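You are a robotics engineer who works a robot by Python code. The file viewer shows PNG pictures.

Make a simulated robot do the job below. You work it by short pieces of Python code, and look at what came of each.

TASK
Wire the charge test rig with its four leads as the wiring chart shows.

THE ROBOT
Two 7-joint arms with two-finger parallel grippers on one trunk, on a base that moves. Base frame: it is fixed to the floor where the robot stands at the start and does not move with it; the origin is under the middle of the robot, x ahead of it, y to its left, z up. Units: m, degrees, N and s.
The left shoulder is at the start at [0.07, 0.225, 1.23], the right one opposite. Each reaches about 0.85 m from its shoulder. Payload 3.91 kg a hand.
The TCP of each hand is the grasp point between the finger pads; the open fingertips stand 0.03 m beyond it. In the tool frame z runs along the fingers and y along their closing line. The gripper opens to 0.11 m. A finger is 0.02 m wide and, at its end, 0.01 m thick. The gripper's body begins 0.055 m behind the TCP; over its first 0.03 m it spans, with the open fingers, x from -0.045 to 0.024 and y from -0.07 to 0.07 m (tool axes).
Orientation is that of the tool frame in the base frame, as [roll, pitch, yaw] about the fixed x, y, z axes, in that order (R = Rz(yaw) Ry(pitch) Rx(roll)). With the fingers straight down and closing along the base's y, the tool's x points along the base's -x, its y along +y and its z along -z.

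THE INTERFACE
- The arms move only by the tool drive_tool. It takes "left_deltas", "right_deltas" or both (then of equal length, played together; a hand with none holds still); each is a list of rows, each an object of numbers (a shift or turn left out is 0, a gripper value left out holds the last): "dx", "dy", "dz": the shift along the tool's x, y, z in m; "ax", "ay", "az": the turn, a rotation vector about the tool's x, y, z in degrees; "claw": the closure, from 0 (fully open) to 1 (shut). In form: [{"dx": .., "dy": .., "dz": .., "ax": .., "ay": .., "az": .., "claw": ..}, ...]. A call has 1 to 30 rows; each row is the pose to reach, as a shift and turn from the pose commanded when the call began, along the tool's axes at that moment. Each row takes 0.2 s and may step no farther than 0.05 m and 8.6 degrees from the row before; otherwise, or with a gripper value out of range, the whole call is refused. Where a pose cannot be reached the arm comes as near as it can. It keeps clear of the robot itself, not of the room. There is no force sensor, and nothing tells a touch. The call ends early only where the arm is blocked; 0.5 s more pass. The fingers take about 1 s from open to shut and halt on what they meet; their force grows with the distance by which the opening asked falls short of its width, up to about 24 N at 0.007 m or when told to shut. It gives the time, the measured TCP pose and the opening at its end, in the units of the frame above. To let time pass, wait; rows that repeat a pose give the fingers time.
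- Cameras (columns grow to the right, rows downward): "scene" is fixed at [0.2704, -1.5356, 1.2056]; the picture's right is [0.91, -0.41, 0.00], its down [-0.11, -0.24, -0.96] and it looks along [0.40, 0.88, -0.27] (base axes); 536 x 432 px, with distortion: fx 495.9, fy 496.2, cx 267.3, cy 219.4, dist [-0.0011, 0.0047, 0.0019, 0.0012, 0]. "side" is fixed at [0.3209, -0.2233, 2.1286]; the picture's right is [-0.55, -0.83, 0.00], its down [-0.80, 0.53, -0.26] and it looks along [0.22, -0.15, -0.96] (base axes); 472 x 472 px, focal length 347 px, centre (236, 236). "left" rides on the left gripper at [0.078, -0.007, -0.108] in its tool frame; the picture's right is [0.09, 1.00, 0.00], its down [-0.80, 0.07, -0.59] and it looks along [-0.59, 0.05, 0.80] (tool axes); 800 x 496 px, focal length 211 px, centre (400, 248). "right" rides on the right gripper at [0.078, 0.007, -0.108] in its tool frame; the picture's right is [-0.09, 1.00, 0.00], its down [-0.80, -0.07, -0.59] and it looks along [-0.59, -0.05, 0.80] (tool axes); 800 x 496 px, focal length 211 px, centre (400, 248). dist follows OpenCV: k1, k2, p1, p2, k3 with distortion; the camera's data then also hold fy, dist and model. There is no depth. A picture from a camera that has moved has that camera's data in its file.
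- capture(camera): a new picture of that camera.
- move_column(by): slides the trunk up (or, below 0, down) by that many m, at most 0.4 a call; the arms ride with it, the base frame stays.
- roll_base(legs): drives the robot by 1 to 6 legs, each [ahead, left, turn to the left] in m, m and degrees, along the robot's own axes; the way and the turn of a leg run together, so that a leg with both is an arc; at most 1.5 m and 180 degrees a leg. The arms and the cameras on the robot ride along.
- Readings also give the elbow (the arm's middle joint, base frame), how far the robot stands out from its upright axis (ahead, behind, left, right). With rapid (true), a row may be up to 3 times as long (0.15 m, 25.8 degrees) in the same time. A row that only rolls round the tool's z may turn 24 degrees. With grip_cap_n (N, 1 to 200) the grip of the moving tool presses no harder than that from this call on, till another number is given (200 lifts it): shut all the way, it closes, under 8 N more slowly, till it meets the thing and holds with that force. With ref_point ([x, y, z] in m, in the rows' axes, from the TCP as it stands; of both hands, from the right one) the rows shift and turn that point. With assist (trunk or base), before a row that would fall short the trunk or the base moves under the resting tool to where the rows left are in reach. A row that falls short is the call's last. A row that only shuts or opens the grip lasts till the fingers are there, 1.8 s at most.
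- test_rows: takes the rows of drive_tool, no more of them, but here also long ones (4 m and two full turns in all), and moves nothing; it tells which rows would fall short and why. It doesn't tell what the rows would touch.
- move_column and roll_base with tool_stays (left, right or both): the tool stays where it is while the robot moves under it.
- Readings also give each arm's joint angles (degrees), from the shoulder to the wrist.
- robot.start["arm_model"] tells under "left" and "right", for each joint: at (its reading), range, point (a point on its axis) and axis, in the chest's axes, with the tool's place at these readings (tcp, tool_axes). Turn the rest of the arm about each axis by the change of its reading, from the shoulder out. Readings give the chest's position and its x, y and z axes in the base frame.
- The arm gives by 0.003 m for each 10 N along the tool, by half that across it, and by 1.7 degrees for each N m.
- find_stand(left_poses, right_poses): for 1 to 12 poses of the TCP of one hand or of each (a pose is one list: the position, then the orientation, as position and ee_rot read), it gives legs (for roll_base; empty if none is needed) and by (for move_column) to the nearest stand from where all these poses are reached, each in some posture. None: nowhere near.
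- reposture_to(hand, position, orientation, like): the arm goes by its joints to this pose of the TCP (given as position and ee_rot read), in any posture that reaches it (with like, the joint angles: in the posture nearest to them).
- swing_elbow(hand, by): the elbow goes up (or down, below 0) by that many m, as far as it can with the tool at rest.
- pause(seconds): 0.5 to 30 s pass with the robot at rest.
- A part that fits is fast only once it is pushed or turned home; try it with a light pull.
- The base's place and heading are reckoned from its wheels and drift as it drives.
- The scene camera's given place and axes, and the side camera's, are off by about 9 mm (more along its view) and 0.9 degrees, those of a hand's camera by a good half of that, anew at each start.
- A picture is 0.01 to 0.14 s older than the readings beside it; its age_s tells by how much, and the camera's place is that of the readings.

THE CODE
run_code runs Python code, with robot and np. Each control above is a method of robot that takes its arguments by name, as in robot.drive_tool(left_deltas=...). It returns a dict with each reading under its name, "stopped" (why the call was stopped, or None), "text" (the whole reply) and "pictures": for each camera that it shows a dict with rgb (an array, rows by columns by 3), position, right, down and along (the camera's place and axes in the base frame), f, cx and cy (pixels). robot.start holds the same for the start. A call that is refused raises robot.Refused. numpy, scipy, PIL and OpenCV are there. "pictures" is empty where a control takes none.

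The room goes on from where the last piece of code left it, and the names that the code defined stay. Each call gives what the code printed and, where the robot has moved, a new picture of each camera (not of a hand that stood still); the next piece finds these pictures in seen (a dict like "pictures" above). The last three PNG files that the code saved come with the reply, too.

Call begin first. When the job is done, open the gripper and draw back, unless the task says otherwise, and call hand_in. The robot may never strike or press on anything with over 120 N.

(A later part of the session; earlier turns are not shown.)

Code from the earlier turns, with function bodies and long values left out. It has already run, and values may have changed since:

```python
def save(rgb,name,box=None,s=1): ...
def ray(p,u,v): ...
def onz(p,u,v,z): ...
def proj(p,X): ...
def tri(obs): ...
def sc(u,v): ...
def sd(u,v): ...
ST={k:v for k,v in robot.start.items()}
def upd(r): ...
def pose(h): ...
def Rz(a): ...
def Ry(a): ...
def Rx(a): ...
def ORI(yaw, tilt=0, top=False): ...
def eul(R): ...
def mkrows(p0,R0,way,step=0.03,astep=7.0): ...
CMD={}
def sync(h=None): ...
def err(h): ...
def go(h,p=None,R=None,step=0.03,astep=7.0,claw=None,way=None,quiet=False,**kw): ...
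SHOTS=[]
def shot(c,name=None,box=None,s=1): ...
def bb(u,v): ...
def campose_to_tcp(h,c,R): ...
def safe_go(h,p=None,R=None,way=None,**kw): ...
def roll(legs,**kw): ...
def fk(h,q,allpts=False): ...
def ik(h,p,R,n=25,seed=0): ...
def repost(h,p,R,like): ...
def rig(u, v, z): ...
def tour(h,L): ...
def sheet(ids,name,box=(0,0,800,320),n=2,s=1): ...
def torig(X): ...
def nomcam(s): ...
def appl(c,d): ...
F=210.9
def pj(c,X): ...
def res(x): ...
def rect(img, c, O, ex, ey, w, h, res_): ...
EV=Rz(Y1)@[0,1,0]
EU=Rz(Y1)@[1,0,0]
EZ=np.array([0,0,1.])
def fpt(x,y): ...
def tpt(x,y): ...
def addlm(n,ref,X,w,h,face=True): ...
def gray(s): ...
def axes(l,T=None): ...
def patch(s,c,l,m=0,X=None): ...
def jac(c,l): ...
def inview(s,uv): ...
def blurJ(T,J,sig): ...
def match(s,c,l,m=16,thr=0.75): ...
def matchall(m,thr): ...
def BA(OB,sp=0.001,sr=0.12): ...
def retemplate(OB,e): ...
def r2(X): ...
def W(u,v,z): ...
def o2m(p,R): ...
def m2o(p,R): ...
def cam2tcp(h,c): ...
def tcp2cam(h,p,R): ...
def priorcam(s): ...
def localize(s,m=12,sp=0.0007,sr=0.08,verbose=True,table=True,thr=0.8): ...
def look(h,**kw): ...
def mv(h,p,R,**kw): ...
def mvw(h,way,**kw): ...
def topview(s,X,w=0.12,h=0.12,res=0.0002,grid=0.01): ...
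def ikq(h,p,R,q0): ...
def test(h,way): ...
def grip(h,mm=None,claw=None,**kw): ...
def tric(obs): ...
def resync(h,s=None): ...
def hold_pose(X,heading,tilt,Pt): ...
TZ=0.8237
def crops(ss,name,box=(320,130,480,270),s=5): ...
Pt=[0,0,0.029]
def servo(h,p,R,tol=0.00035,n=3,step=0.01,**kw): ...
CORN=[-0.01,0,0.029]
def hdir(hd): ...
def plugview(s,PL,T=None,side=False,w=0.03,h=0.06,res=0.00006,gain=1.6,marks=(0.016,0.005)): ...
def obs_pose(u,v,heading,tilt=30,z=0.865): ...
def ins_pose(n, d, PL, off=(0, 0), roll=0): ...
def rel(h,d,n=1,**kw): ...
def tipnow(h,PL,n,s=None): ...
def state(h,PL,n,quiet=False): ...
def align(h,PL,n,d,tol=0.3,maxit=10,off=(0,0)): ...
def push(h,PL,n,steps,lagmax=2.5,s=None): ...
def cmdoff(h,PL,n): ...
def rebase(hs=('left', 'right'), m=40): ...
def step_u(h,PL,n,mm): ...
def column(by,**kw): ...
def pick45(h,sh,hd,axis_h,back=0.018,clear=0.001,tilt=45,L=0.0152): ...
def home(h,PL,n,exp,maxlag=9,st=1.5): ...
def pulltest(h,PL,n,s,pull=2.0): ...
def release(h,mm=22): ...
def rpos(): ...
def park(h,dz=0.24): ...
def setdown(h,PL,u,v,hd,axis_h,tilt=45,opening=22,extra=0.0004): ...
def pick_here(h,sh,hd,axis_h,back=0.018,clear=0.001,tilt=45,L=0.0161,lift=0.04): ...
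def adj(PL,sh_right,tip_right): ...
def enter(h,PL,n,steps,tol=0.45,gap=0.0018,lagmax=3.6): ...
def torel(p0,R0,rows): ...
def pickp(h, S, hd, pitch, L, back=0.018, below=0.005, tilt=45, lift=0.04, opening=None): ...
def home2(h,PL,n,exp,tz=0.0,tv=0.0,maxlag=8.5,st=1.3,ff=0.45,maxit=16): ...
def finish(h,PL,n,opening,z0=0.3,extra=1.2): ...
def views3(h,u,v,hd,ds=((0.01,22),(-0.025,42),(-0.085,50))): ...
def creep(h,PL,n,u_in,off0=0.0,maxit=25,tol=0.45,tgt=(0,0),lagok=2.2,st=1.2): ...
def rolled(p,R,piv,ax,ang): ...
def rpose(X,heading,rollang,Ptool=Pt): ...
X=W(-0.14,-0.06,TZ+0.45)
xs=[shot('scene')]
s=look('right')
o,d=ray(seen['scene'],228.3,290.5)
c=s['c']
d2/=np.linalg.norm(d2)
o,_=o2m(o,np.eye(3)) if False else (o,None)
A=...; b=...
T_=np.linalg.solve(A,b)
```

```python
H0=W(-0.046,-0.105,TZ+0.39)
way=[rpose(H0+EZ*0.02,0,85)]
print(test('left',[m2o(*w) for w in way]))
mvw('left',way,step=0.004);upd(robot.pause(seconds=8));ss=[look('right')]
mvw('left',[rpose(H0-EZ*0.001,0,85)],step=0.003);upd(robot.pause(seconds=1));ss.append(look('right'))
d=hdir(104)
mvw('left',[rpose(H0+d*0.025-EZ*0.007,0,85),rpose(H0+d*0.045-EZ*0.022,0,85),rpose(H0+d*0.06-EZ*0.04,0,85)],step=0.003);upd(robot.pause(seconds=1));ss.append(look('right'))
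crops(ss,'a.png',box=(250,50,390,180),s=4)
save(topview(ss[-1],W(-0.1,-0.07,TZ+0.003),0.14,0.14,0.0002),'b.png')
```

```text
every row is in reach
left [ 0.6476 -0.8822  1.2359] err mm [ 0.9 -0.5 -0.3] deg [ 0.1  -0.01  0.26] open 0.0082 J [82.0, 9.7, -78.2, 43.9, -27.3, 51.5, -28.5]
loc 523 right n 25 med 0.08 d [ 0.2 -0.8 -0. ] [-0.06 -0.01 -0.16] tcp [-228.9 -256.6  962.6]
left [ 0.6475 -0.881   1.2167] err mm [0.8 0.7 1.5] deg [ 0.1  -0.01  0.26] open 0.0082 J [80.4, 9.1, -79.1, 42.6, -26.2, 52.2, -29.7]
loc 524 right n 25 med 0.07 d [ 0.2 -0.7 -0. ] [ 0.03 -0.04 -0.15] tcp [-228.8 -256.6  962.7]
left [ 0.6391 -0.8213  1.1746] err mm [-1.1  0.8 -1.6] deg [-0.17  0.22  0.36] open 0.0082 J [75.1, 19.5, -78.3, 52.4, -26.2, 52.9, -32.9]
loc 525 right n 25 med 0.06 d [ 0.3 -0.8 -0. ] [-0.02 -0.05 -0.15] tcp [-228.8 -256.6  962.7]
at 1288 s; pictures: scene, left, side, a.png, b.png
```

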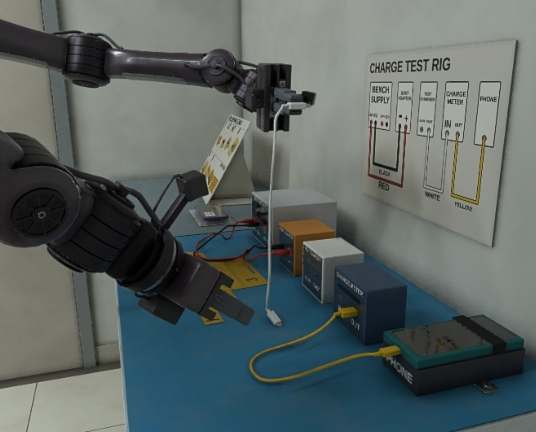

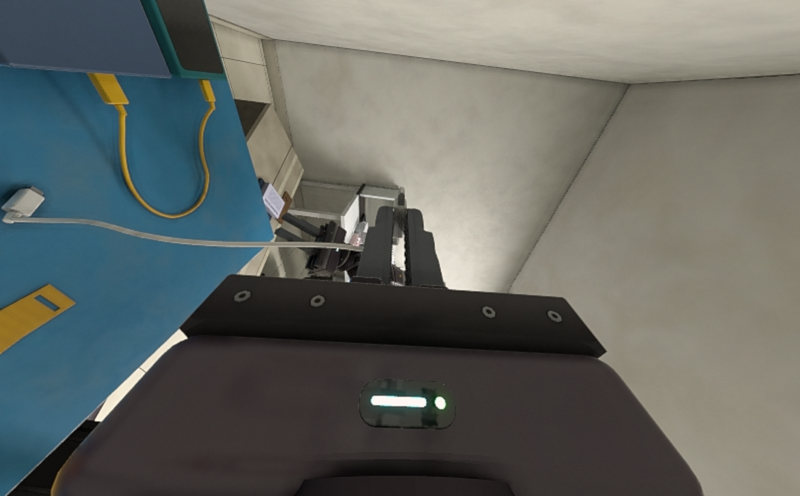

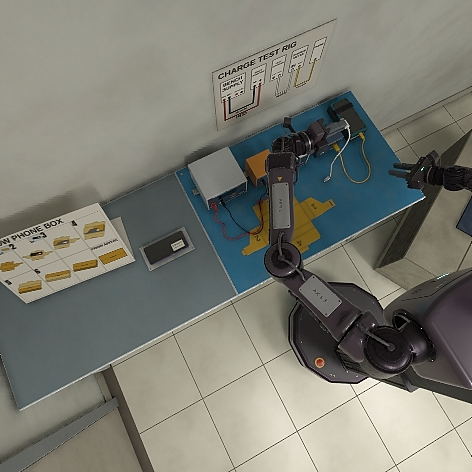

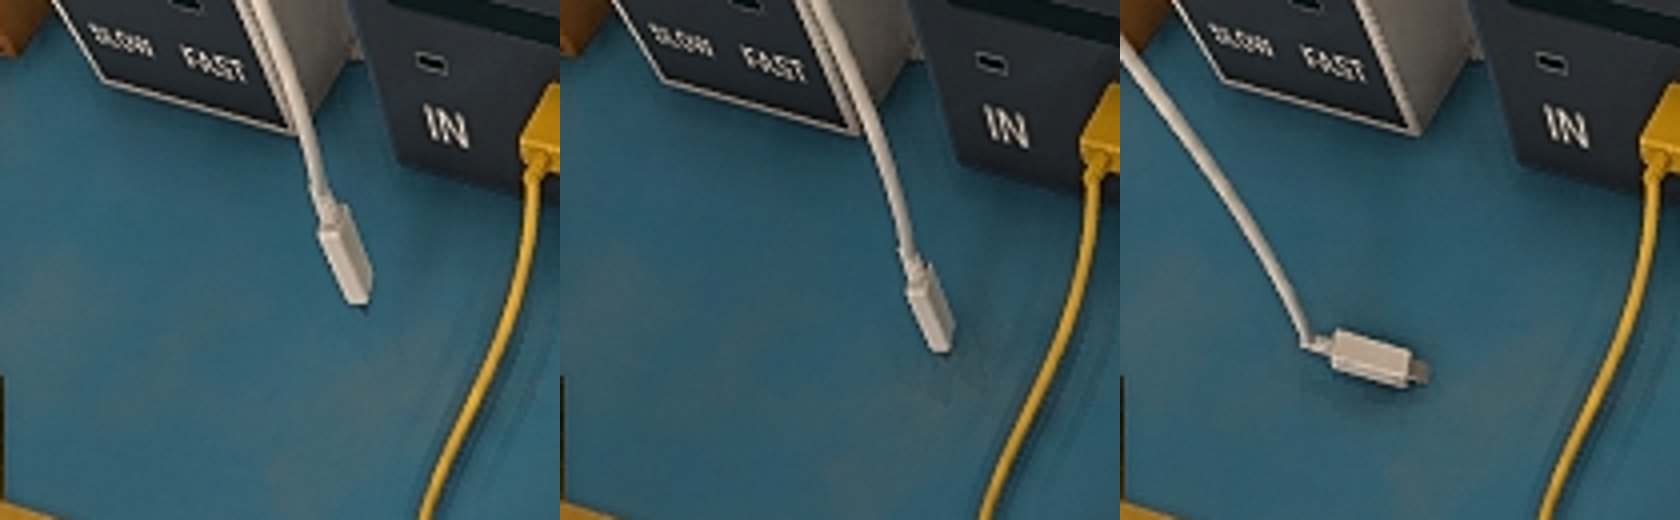

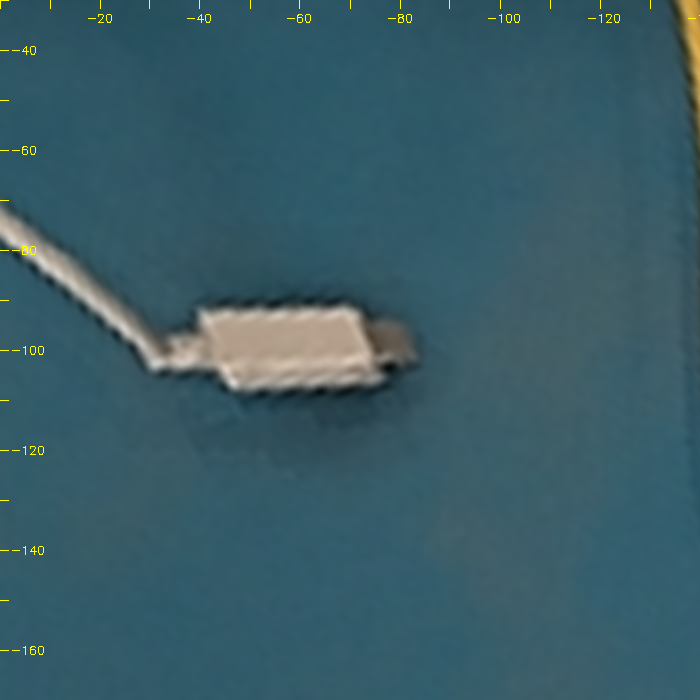

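```python
ss=[]
mvw('left',[rpose(W(-0.075,-0.048,TZ+0.338),0,85),rpose(W(-0.13,-0.07,TZ+0.333),0,85)],step=0.004);ss.append(look('right'))
mvw('left',[rpose(W(-0.19,-0.08,TZ+0.315),0,85)],step=0.004);ss.append(look('right'))
save(np.hstack([topview(x,W(-0.14,-0.06,TZ+0.003),0.16,0.18,0.00025) for x in ss]),'b.png')
```

```text
left [ 0.5674 -0.8362  1.1587] err mm [-0.9 -0.6 -0.5] deg [-0.17  0.22  0.36] open 0.0082 J [66.9, 27.5, -74.1, 74.1, -24.2, 39.6, -32.1]
loc 526 right n 24 med 0.06 d [ 0.2 -0.8 -0.1] [ 0.02 -0.07 -0.24] tcp [-228.9 -256.6  962.7]
left [ 0.5062 -0.838   1.1426] err mm [-1.3 -0.7  1.4] deg [-0.17  0.22  0.36] open 0.0082 J [60.4, 32.8, -73.2, 88.5, -21.5, 31.2, -32.5]
loc 527 right n 23 med 0.06 d [ 0.2 -0.8 -0.1] [-0.02 -0.05 -0.2 ] tcp [-228.9 -256.6  962.7]
at 1297 s; pictures: scene, left, side, b.png
```

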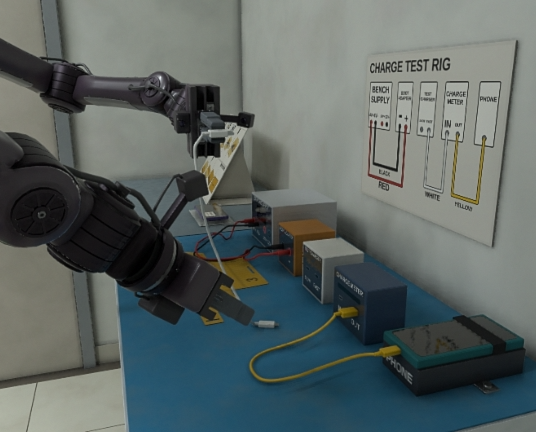

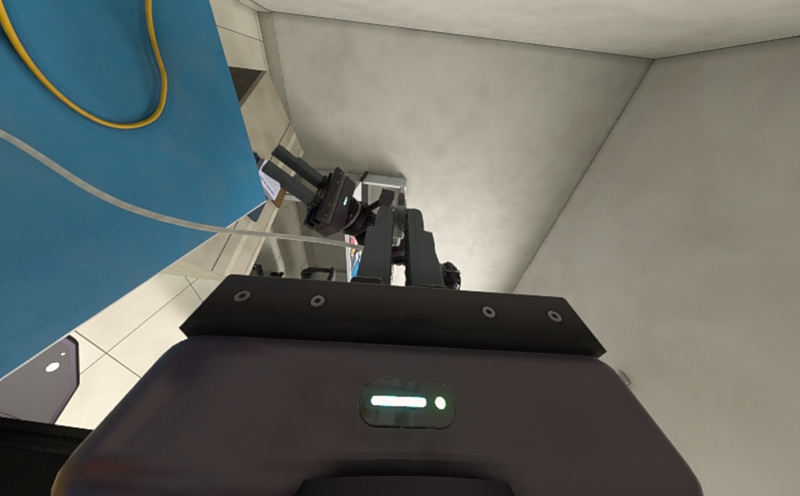

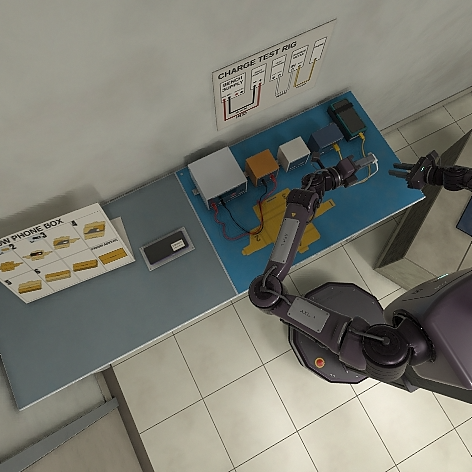

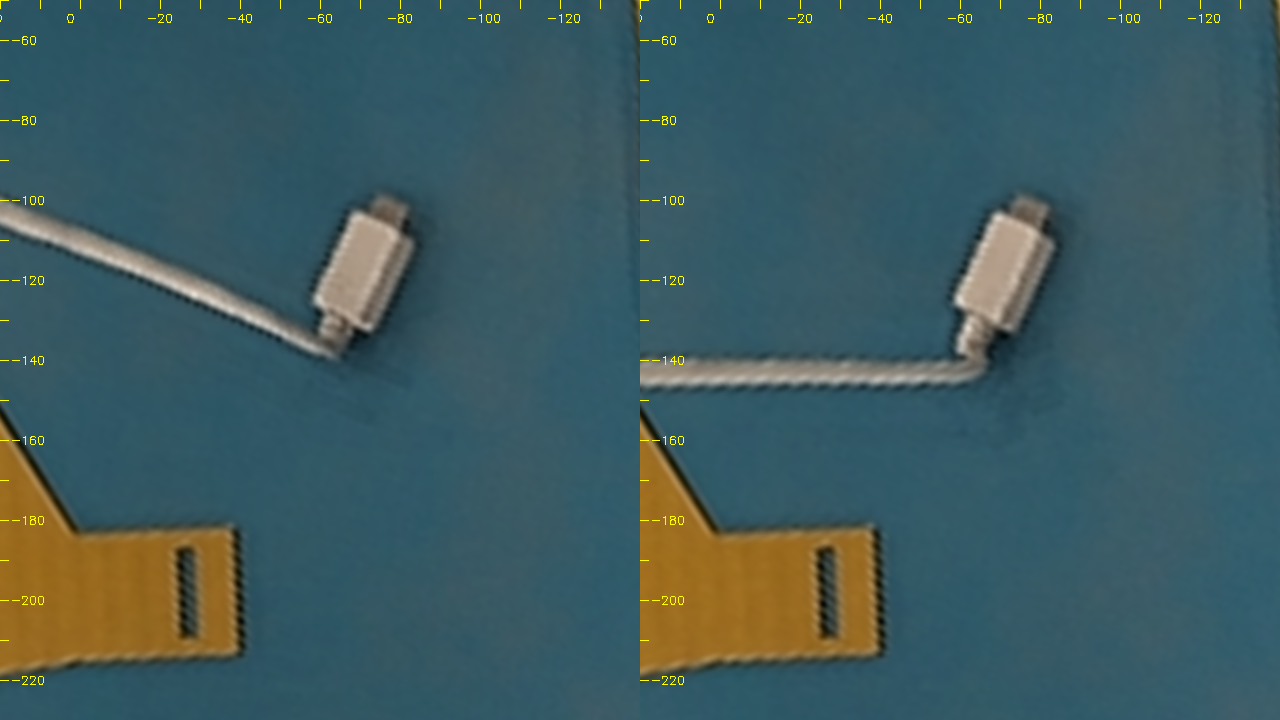

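```python
way=[rpose(W(-0.25,-0.075,TZ+0.255),0,75),rpose(W(-0.26,-0.02,TZ+0.19),0,65),rpose(W(-0.21,0.015,TZ+0.12),0,55),rpose(W(-0.15,0.012,TZ+0.06),0,48),rpose(W(-0.122,0.008,TZ+0.03),0,48)]
print(test('left',[m2o(*w) for w in way+[rpose(W(-0.122,0.008,TZ+0.0125),0,48)]]))
mvw('left',way[:3],step=0.006,astep=3);s=look('right')
save(topview(s,W(-0.17,-0.04,TZ+0.003),0.26,0.3,0.0004),'b.png')
```

```text
every row is in reach
left [ 0.4986 -0.7465  0.9602] err mm [-1.3 -0.9 -0.1] deg [-0.09  0.11  0.16] open 0.0082 J [63.9, 37.6, -88.6, 84.6, -34.6, 21.6, -44.6]
loc 528 right n 21 med 0.05 d [ 0.  -0.7 -0.1] [-0.01  0.   -0.11] tcp [-229.  -256.5  962.7]
at 1307 s; pictures: scene, left, side, b.png
```

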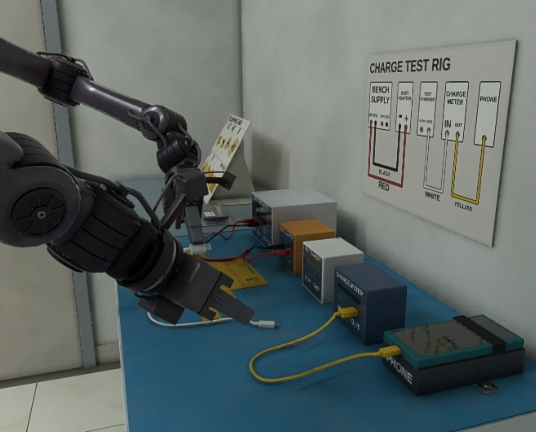

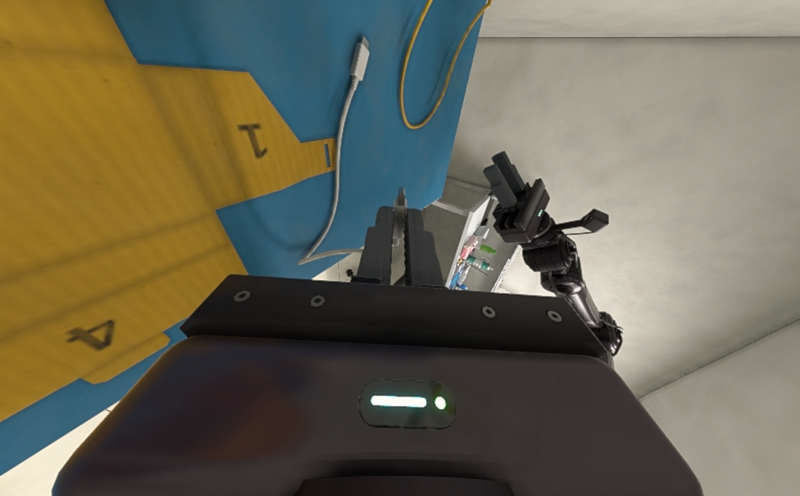

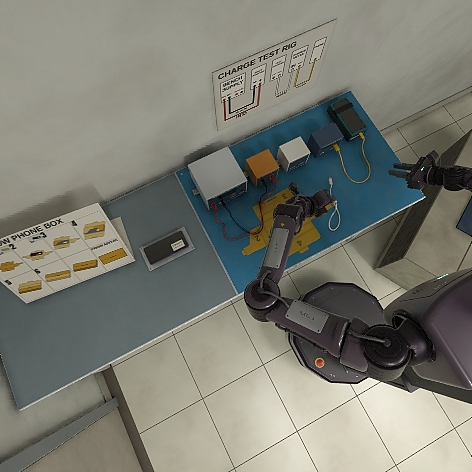

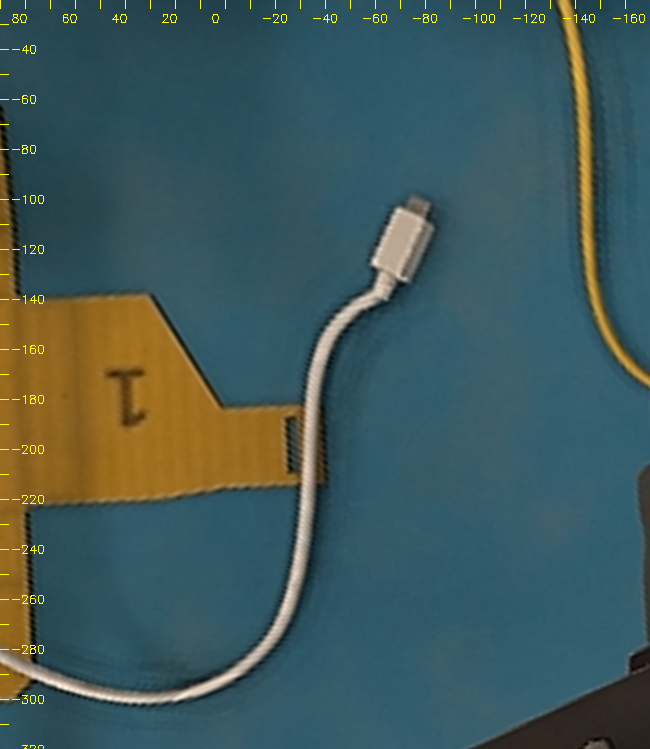

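```python
mvw('left',way[3:],step=0.006,astep=3);sl=resync('left')
print(r2(sl['T'][0]+sl['T'][1]@Pt))
s1=servo('left',*rpose(W(-0.122,0.008,TZ+0.013),0,48),n=1,step=0.004)
print(r2(s1['T'][0]+s1['T'][1]@Pt))
s=look('right')
save(s['rgb'],'a.png',box=(200,70,340,170),s=8)
```

```text
left [ 0.586  -0.7694  0.8728] err mm [ 0.1 -2.7 -0.3] deg [-0.13 -0.18 -0.14] open 0.0082 J [66.1, 12.1, -98.8, 41.0, -35.9, 35.4, -52.5]
loc 529 left n 2 med 0.11 d [-0.2  0.5 -1.2] [ 0.07  0.05 -0.07] tcp [-121.6   28.6  873.1]
[-121.4839    7.0958  853.6804]
 servo 530 n 1 err uvz [-0.9  -0.32 -0.98] [ 0.09 -0.19  0.04]
[-122.8252    7.7198  835.6731]
loc 531 right n 20 med 0.06 d [ 0.1 -0.6 -0. ] [ 0.01 -0.   -0.16] tcp [-229.  -256.7  962.6]
at 1313 s; pictures: scene, left, side, a.png
```

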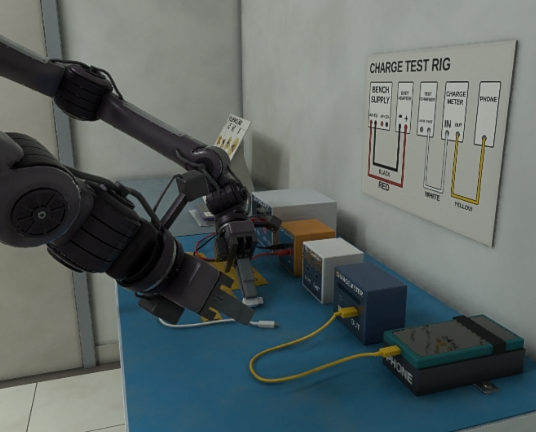

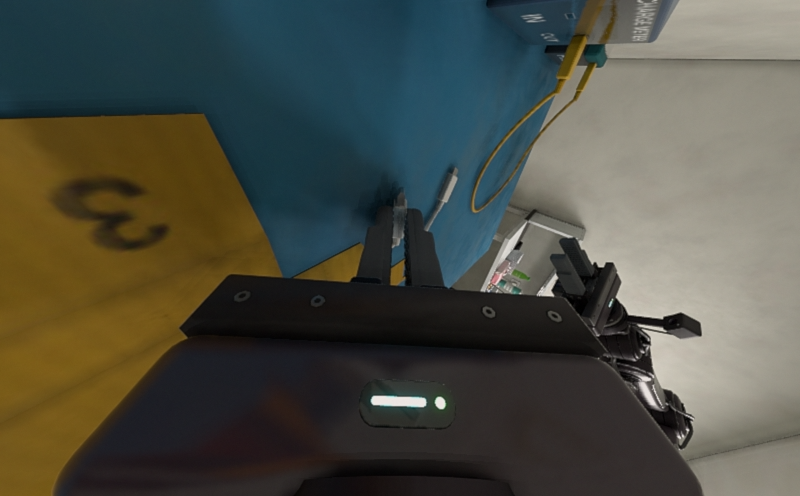

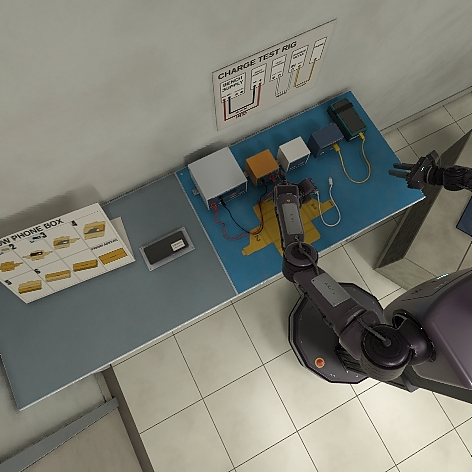

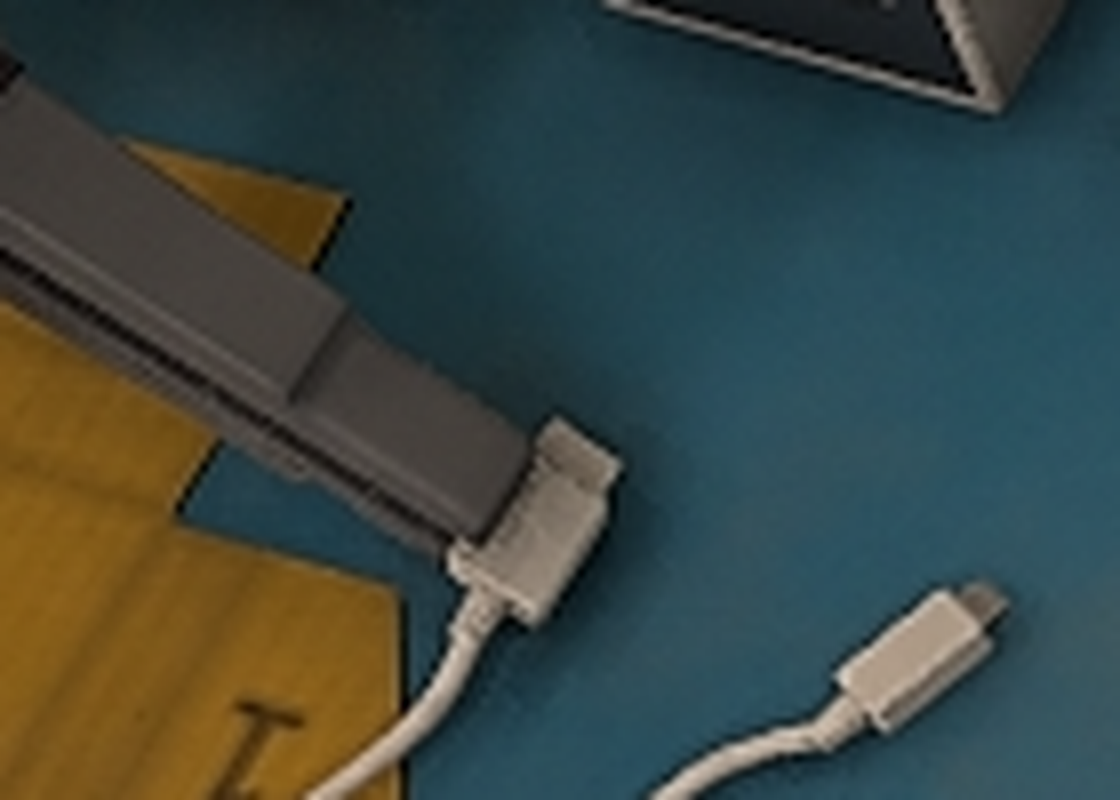

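```python
p1,R1=s1['T'];lat=EV
grip('left',12);upd(robot.pause(seconds=1));ss=[look('right')]
mvw('left',[(p1+lat*0.014+EZ*0.001,R1)],step=0.003);upd(robot.pause(seconds=1));ss.append(look('right'))
mvw('left',[(p1+lat*0.022+EZ*0.03,R1)],step=0.006);ss.append(look('right'))
crops(ss,'a.png',box=(230,100,330,180),s=5)
```

```text
grip left 12.0 None
loc 532 right n 20 med 0.07 d [ 0.2 -0.6  0.1] [ 0.02 -0.   -0.13] tcp [-228.9 -256.6  962.5]
left [ 0.5851 -0.7529  0.8578] err mm [-1.7  0.1  1.7] deg [-0.16  0.4  -0.18] open 0.012 J [64.8, 11.6, -100.3, 37.6, -35.1, 38.2, -53.8]
loc 533 right n 19 med 0.05 d [ 0.  -0.7 -0.1] [-0.01 -0.   -0.16] tcp [-229.  -256.6  962.7]
left [ 0.5866 -0.7439  0.8871] err mm [-1.3  1.2  2. ] deg [-0.16  0.4  -0.18] open 0.012 J [67.3, 17.2, -97.9, 46.5, -37.7, 35.0, -52.8]
loc 534 right n 19 med 0.05 d [ 0.1 -0.6 -0.2] [-0.01 -0.01 -0.16] tcp [-229.1 -256.7  962.7]
at 1320 s; pictures: scene, left, side, a.png
```

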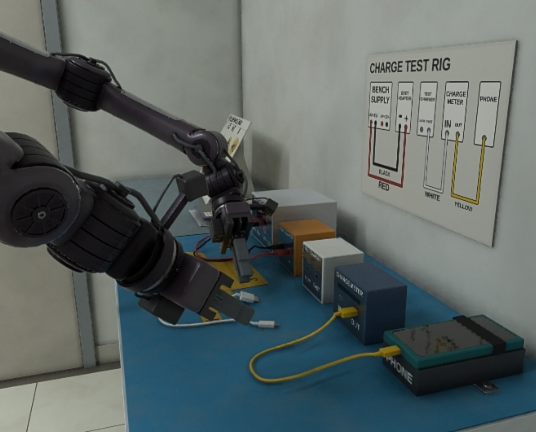

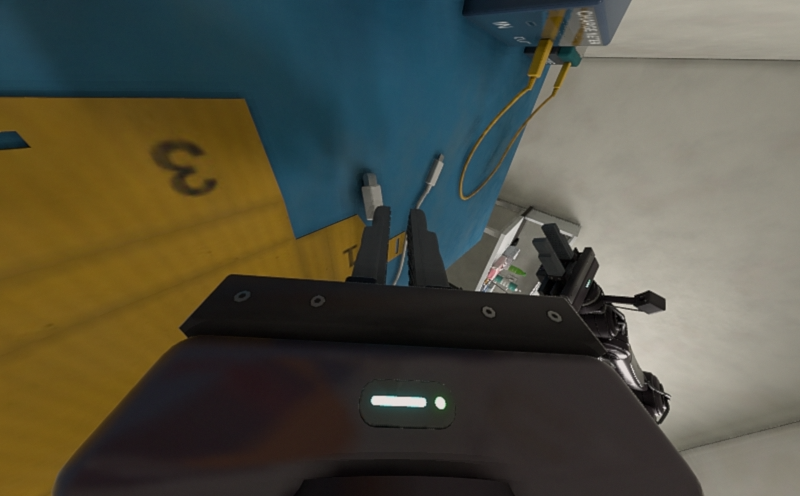

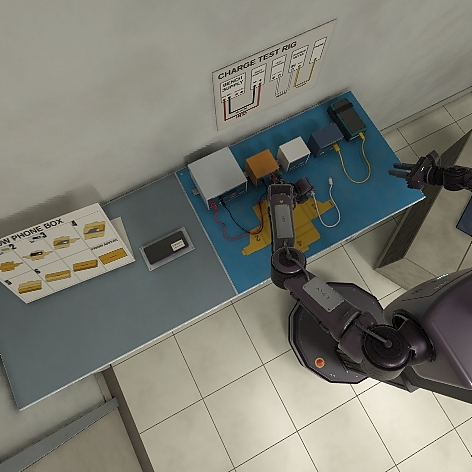

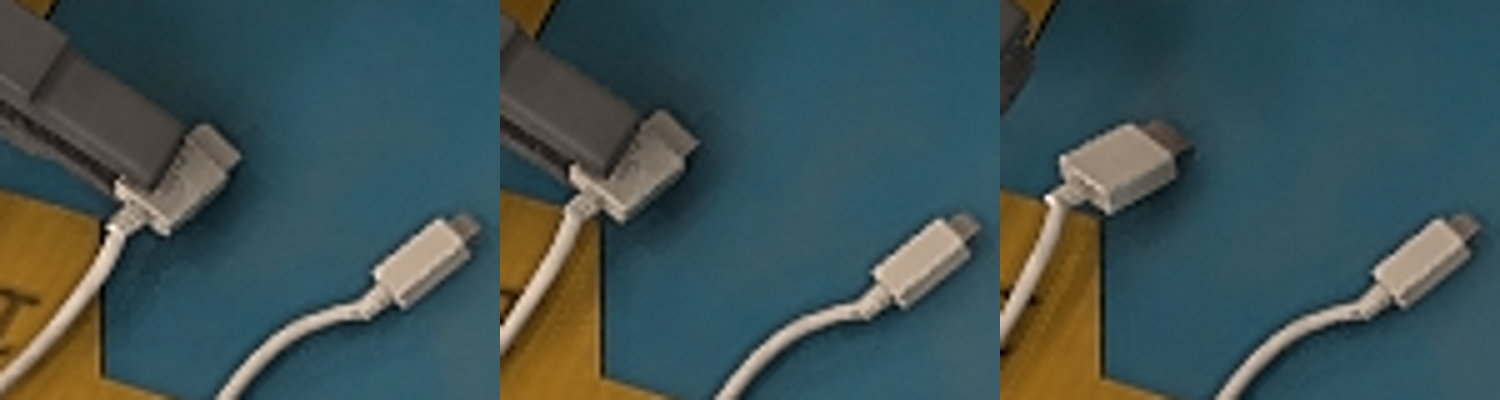

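```python
mvw('left',[rpose(W(-0.15,0.03,TZ+0.10),0,40)],step=0.012)
mvw('right',[hold_pose(W(-0.26,-0.28,TZ+0.26),25,50,Pt)],step=0.02)
mvw('left',[hold_pose(W(-0.17,0.03,TZ+0.19),-10,35,Pt)],step=0.015)
column(-0.09)
print(ST['left_joint angles'],ST['left_elbow'],rpos())
grip('left',38)
mvw('left',[hold_pose(W(-0.16,0.03,TZ+0.05),-20,40,CORN)],step=0.015);s=resync('left')
save(topview(s,W(-0.125,0.0,TZ+0.008),0.2,0.12,0.0002),'a.png')
```

```text
left [ 0.5612 -0.7444  0.946 ] err mm [ 0.5 -0.4  0.1] deg [-0.23  0.54  0.26] open 0.012 J [73.8, 25.5, -94.8, 67.7, -45.8, 20.8, -44.7]
right [ 0.3853 -1.0612  1.1011] err mm [-0.5 -0.1 -1.2] deg [ 0.18  0.06 -0.11] open 0.0243 J [86.4, 108.9, -97.9, 132.1, -30.6, -2.1, -96.9]
left [ 0.5243 -0.7539  1.0368] err mm [ 1.7  0.7 -0.7] deg [-0.3   0.41  0.18] open 0.012 J [91.9, 18.4, -101.7, 99.8, -66.0, -32.9, -21.8]
column None [-0.0025, -0.6703, 1.2344]
[91.5, 18.3, -101.9, 99.5, -65.6, -33.2, -22.1] [0.3947, -0.4201, 1.2336] [-0.7181  0.0448  1.2344]
grip left 38.1 None
left [ 0.5389 -0.7556  0.9022] err mm [ 0.3  0.4 -0.1] deg [ 0.41 -0.22 -0.05] open 0.0381 J [88.3, 22.4, -110.2, 99.1, -43.4, -37.1, -43.6]
loc 535 left n 15 med 0.09 d [-0.5 -0.5 -0.5] [-0.02  0.04 -0.2 ] tcp [-169.8   34.2  902.9]
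at 1331 s; pictures: scene, right, left, side, a.png
```

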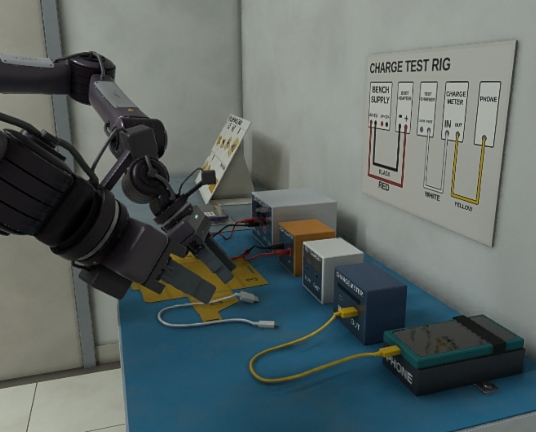

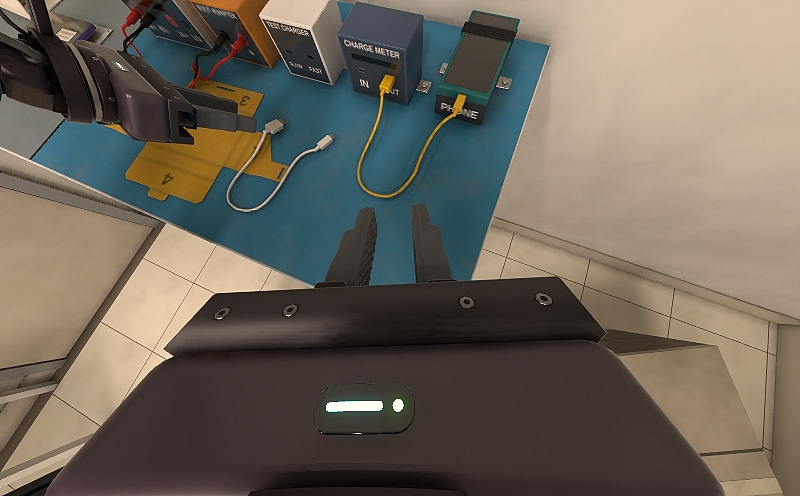

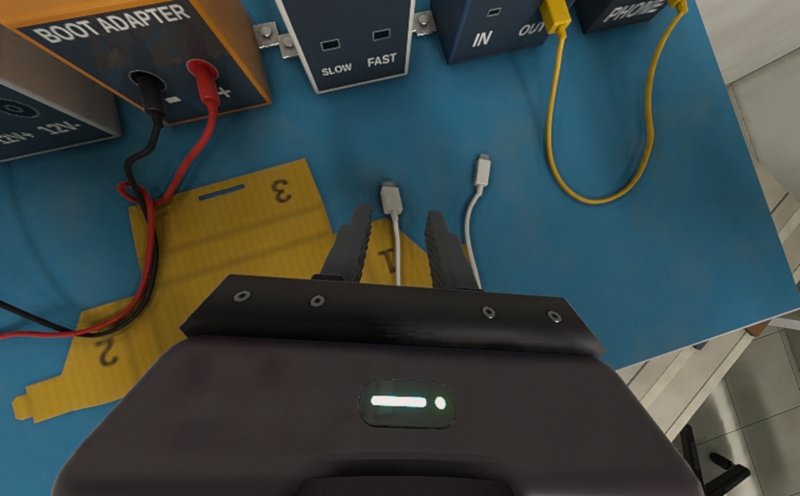

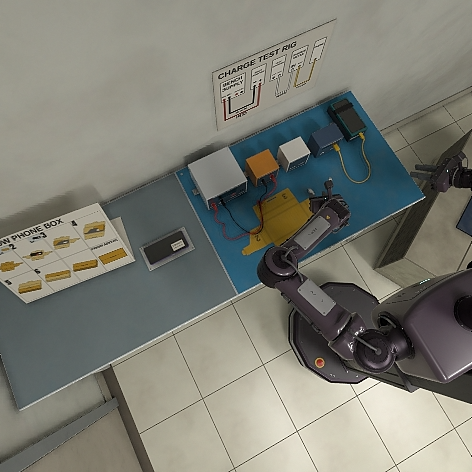

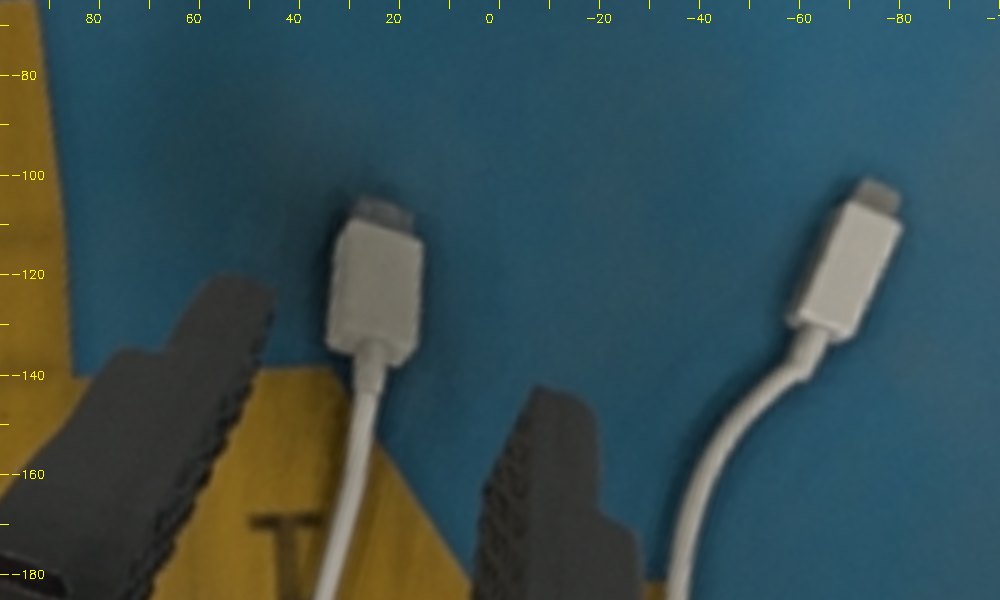

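```python
ss=views3('left',-0.112,0.022,-10)
save(np.hstack([topview(x,W(-0.122,0.023,TZ+0.008),0.035,0.06,0.00007) for x in ss]),'a.png')
```

```text
loc 536 left n 13 med 0.12 d [-0.9 -0.5 -0.4] [ 0.04  0.07 -0.16] tcp [-103.3   18.3  881.1]
loc 537 left n 15 med 0.11 d [-1.   0.  -0.5] [-0.   -0.11 -0.19] tcp [-149.    29.7  880.8]
loc 538 left n 20 med 0.16 d [ 0.3 -0.1  0.5] [ 0.03 -0.01 -0.16] tcp [-211.6   39.7  878.2]
[ -73.3   19.  1004.7]
[-162.6   38.3 1007. ]
[-241.9   51.3 1001.2]
at 1337 s; pictures: scene, left, side, a.png
```

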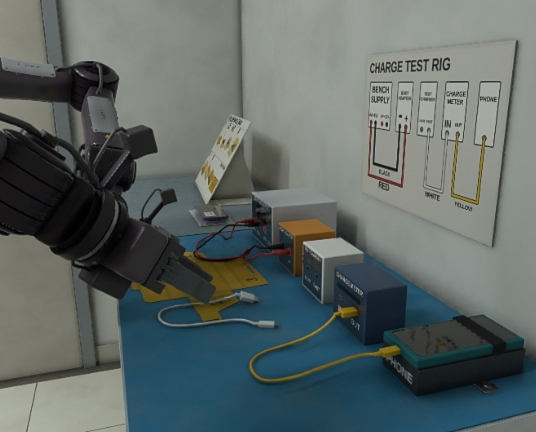

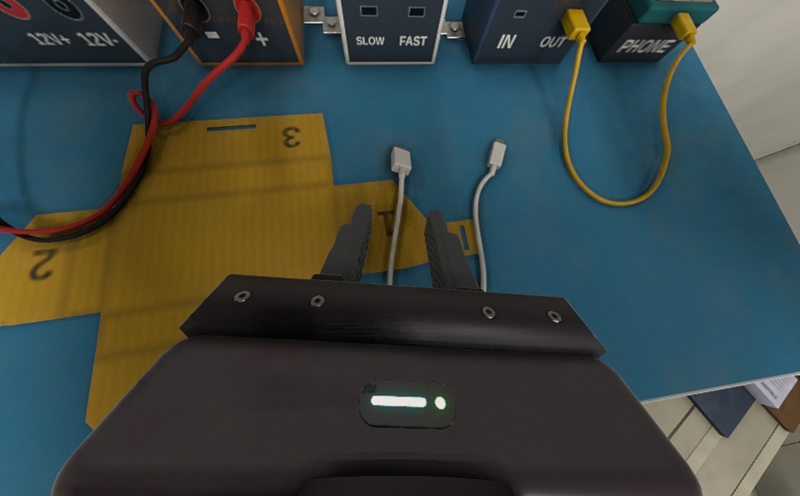

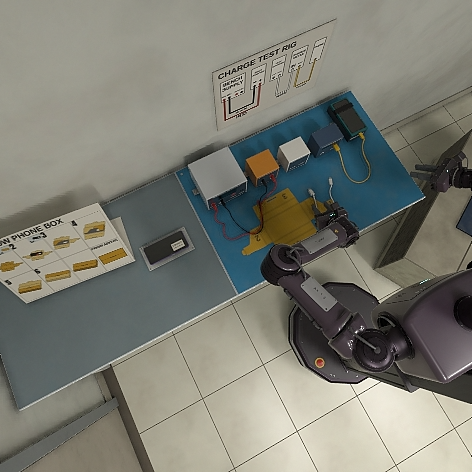

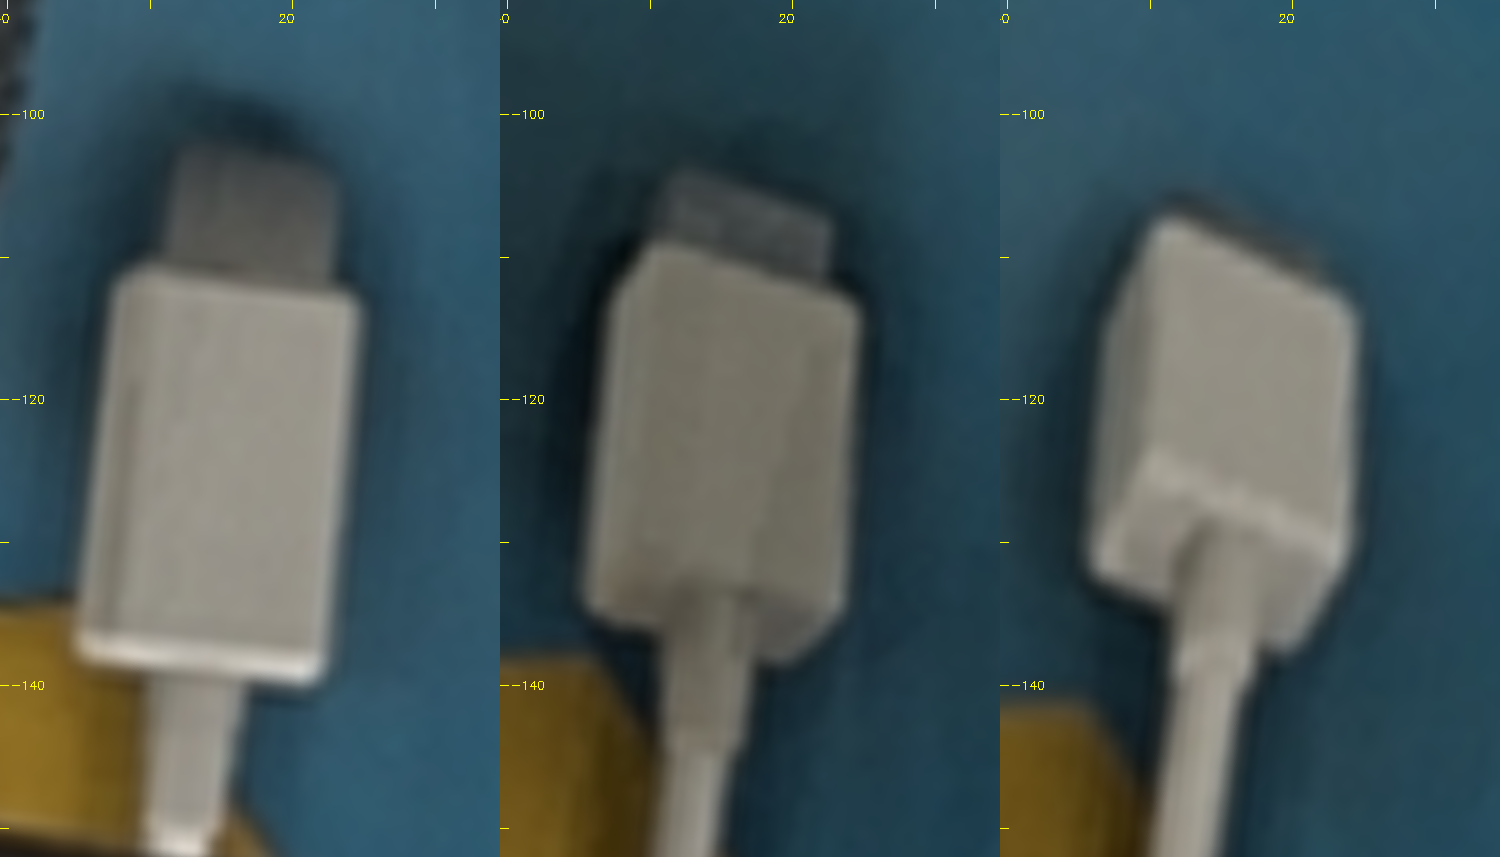

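```python
def UV(d): return EU*d[0]+EV*d[1]+EZ*d[2]
def pickR(h,S,a,l,L,back=0.018,below=0.005,lift=0.03):
    a=a/np.linalg.norm(a);l=l-a*(l@a);l/=np.linalg.norm(l);up=np.cross(a,l)
    R=np.c_[(a+up)/2**.5,-l,(a-up)/2**.5];X=S-a*back-up*below;print('corner',r2(X))
    f=lambda d:(X+up*d-R@CORN,R)
    print(test(h,[m2o(*f(0.025)),m2o(*f(0))]))
    mvw(h,[f(0.025)],step=0.012)
    s=servo(h,*f(0.008),n=1);s0=servo(h,*f(0.0),n=2,tol=0.0007)
    grip(h,claw=1.0);upd(robot.pause(seconds=0.5));sa=look(h);p,R=sa['T'];CMD[h]=m2o(p,R)
    PL=dict(sh=R.T@(S-p),a=R.T@a,len=L);print(PL)
    PL['sh'][1]=0;PL['a'][1]=0;PL['a']/=np.linalg.norm(PL['a'])
    mv(h,p+EZ*lift,R,step=0.012);sb=look(h);print('open',ST[h+'_opening'])
    return PL,s0,sa,sb
grip('left',25)
PL,s0,sa,sb=pickR('left',W(-0.113,0.02425,TZ+0.0064),UV((22.7,-1.75,-9.05)),UV((0.19,0.93,0.31)),0.0098)
save(np.hstack([plugview(x,PL,marks=(0.0098,0.008),gain=1.2) for x in (s0,sa,sb)]),'a.png')
```

```text
grip left 25.2 None
corner [-131.2868   27.3254  832.3663]
every row is in reach
left [ 0.5772 -0.7864  0.8838] err mm [-1.2 -0.5  0.4] deg [-0.26 -0.3  -0.62] open 0.0252 J [83.3, -6.6, -102.2, 56.0, -75.6, -27.7, -42.3]
 servo 539 n 12 err uvz [-0.05  0.2  -0.35] [-0.23 -0.32  0.08]
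 servo 540 n 10 err uvz [ 0.52  0.69 -0.3 ] [ 0.11  0.05 -0.28]
 servo 541 n 10 err uvz [-0.31 -0.19  0.78] [0.16 0.12 0.24]
grip left 15.0 None
loc 542 left n 11 med 0.11 d [-1.7 -0.2 -1. ] [-0.02  0.09 -0.06] tcp [-135.3   17.9  862.4]
{'sh': array([ 0.0064, -0.0001,  0.0392]), 'a': array([0.7109, 0.0036, 0.7033]), 'len': 0.0098}
left [ 0.5712 -0.777   0.8918] err mm [ 0.  -0.6 -0.6] deg [ 0.03 -0.07 -0.16] open 0.015 J [84.0, -4.8, -101.2, 59.4, -78.2, -28.0, -40.0]
loc 543 left n 14 med 0.08 d [-0.7 -0.9 -0.1] [-0.04  0.1  -0.07] tcp [-135.    17.6  892.2]
open 0.015
at 1345 s; pictures: scene, left, side, a.png
```

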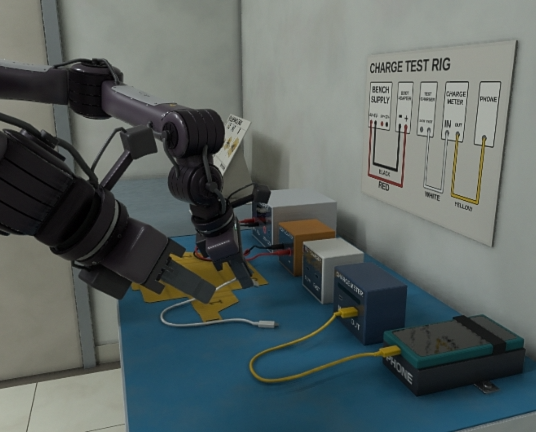

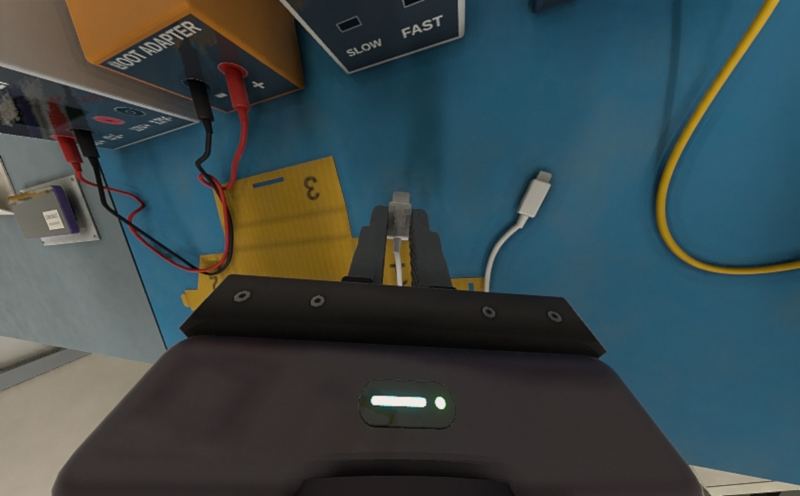

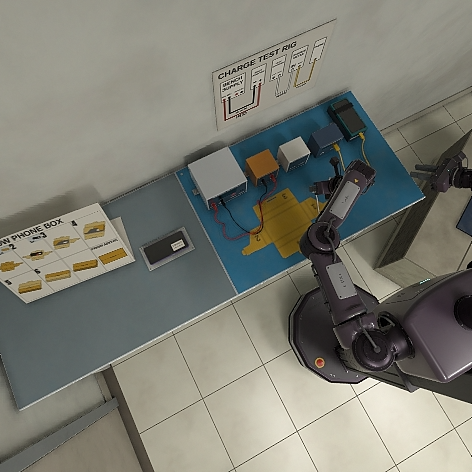

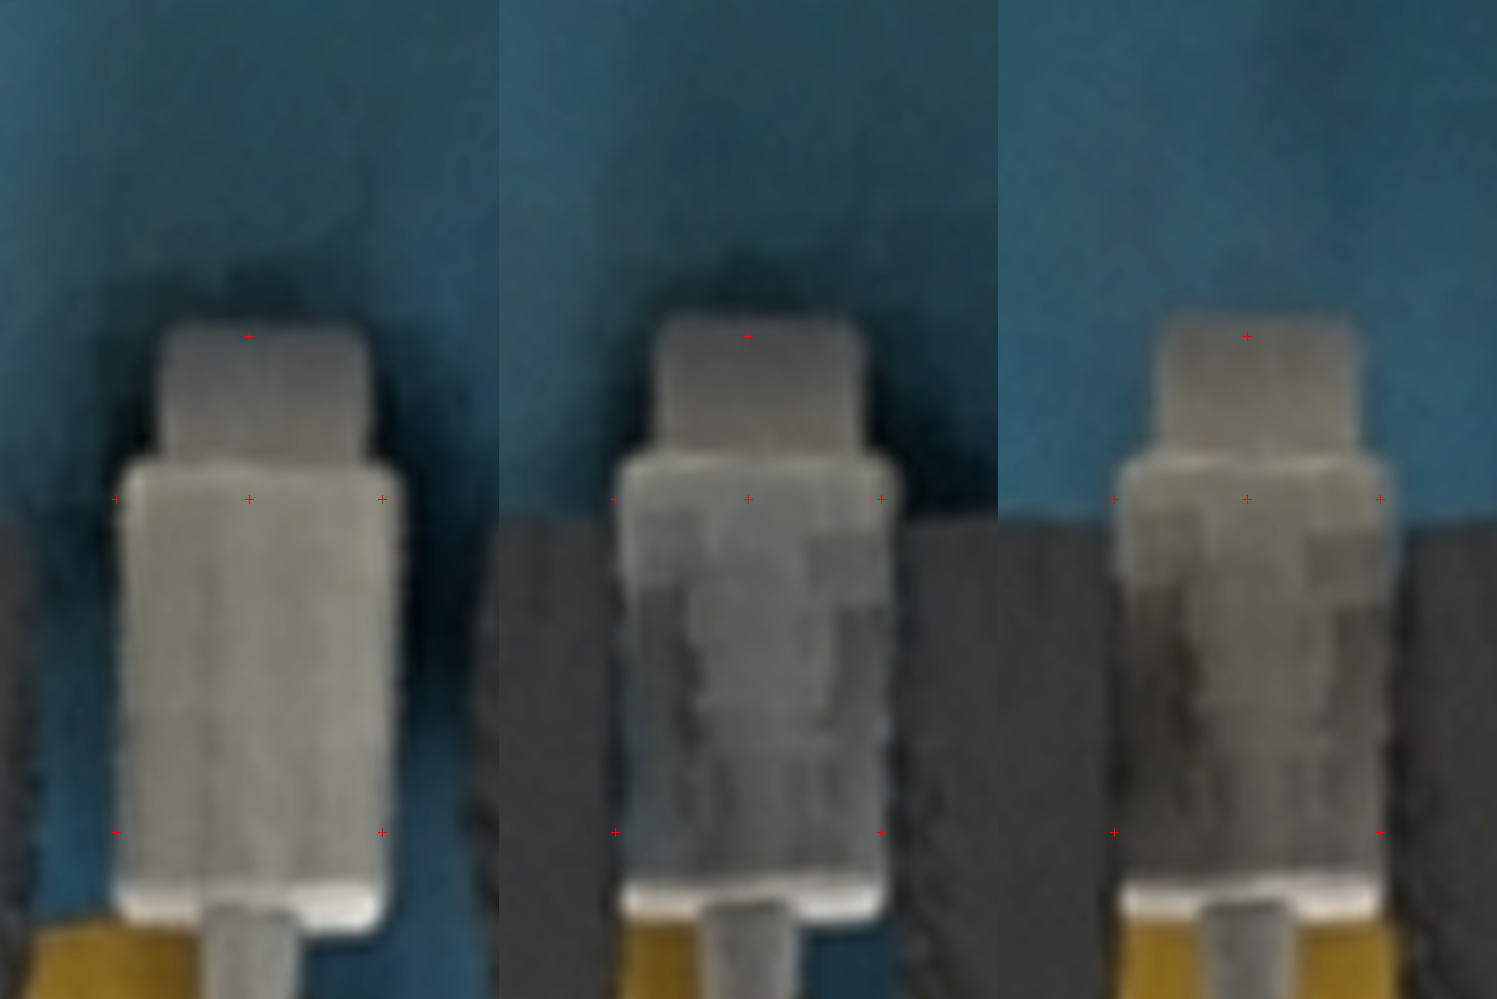

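```python
PL['sh']=PL['sh']+PL['a']*0.0009;adj(PL,0.5,0.68)
ww=[ins_pose('FAST',0.085,PL),ins_pose('FAST',0.04,PL)]
print(test('left',[m2o(*w) for w in ww+[ins_pose('FAST',-0.02,PL)]]))
mvw('left',ww,step=0.008,astep=4);resync('left')
go('left',*m2o(*ins_pose('FAST',PL['len']+0.008,PL)),step=0.01,quiet=True);upd(robot.pause(seconds=0.5))
s=align('left',PL,'FAST',PL['len']+0.003,tol=0.35,maxit=8)
print(cmdoff('left',PL,'FAST'),ST['left_joint angles'])
save(plugview(s,PL,marks=(0.0098,0.008),gain=1.6),'a.png')
x=look('right');save(plugview(x,PL,T=s['T'],side=True,w=0.04,h=0.07,marks=(0.0098,0.004)),'c.png')
x=shot('scene');save(x['rgb'],'b.png',box=(265,235,355,305),s=10)
```

```text
every row is in reach
left [ 0.6296 -0.8035  0.8902] err mm [-0.8 -0.6 -1. ] deg [-0.25 -0.28 -0.5 ] open 0.015 J [81.8, 3.1, -105.6, 67.0, -49.1, -41.5, -33.1]
loc 544 left n 22 med 0.06 d [-0.4 -0.6 -0.6] [-0.03 -0.08 -0.2 ] tcp [-73.3  -0.6 890.8]
  id 545 n 15 shoulder u, tip v z [-18.28   0.83   0.16] yaw,pitch,roll [ 0.08  0.02 -0.02] open 15.0
  id 546 n 13 shoulder u, tip v z [-13.02   0.25  -0.66] yaw,pitch,roll [ 0.09  0.07 -0.02] open 15.0
  id 547 n 13 shoulder u, tip v z [-13.05   0.17  -0.67] yaw,pitch,roll [ 0.09  0.06 -0.02] open 15.0
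  id 548 n 12 shoulder u, tip v z [-12.8   -0.64   0.29] yaw,pitch,roll [ 0.09  0.06 -0.02] open 15.0
  id 549 n 12 shoulder u, tip v z [-12.04   0.32   0.04] yaw,pitch,roll [ 0.1   0.06 -0.02] open 15.0
[-12.53  -0.6    0.58] [81.6, 0.3, -105.8, 58.7, -46.7, -37.3, -37.4]
loc 550 right n 15 med 0.11 d [ 0.1 -0.6  0.1] [ 0.    0.03 -0.09] tcp [-280.2 -288.8 1011.9]
at 1353 s; pictures: scene, left, side, a.png, c.png, b.png
```

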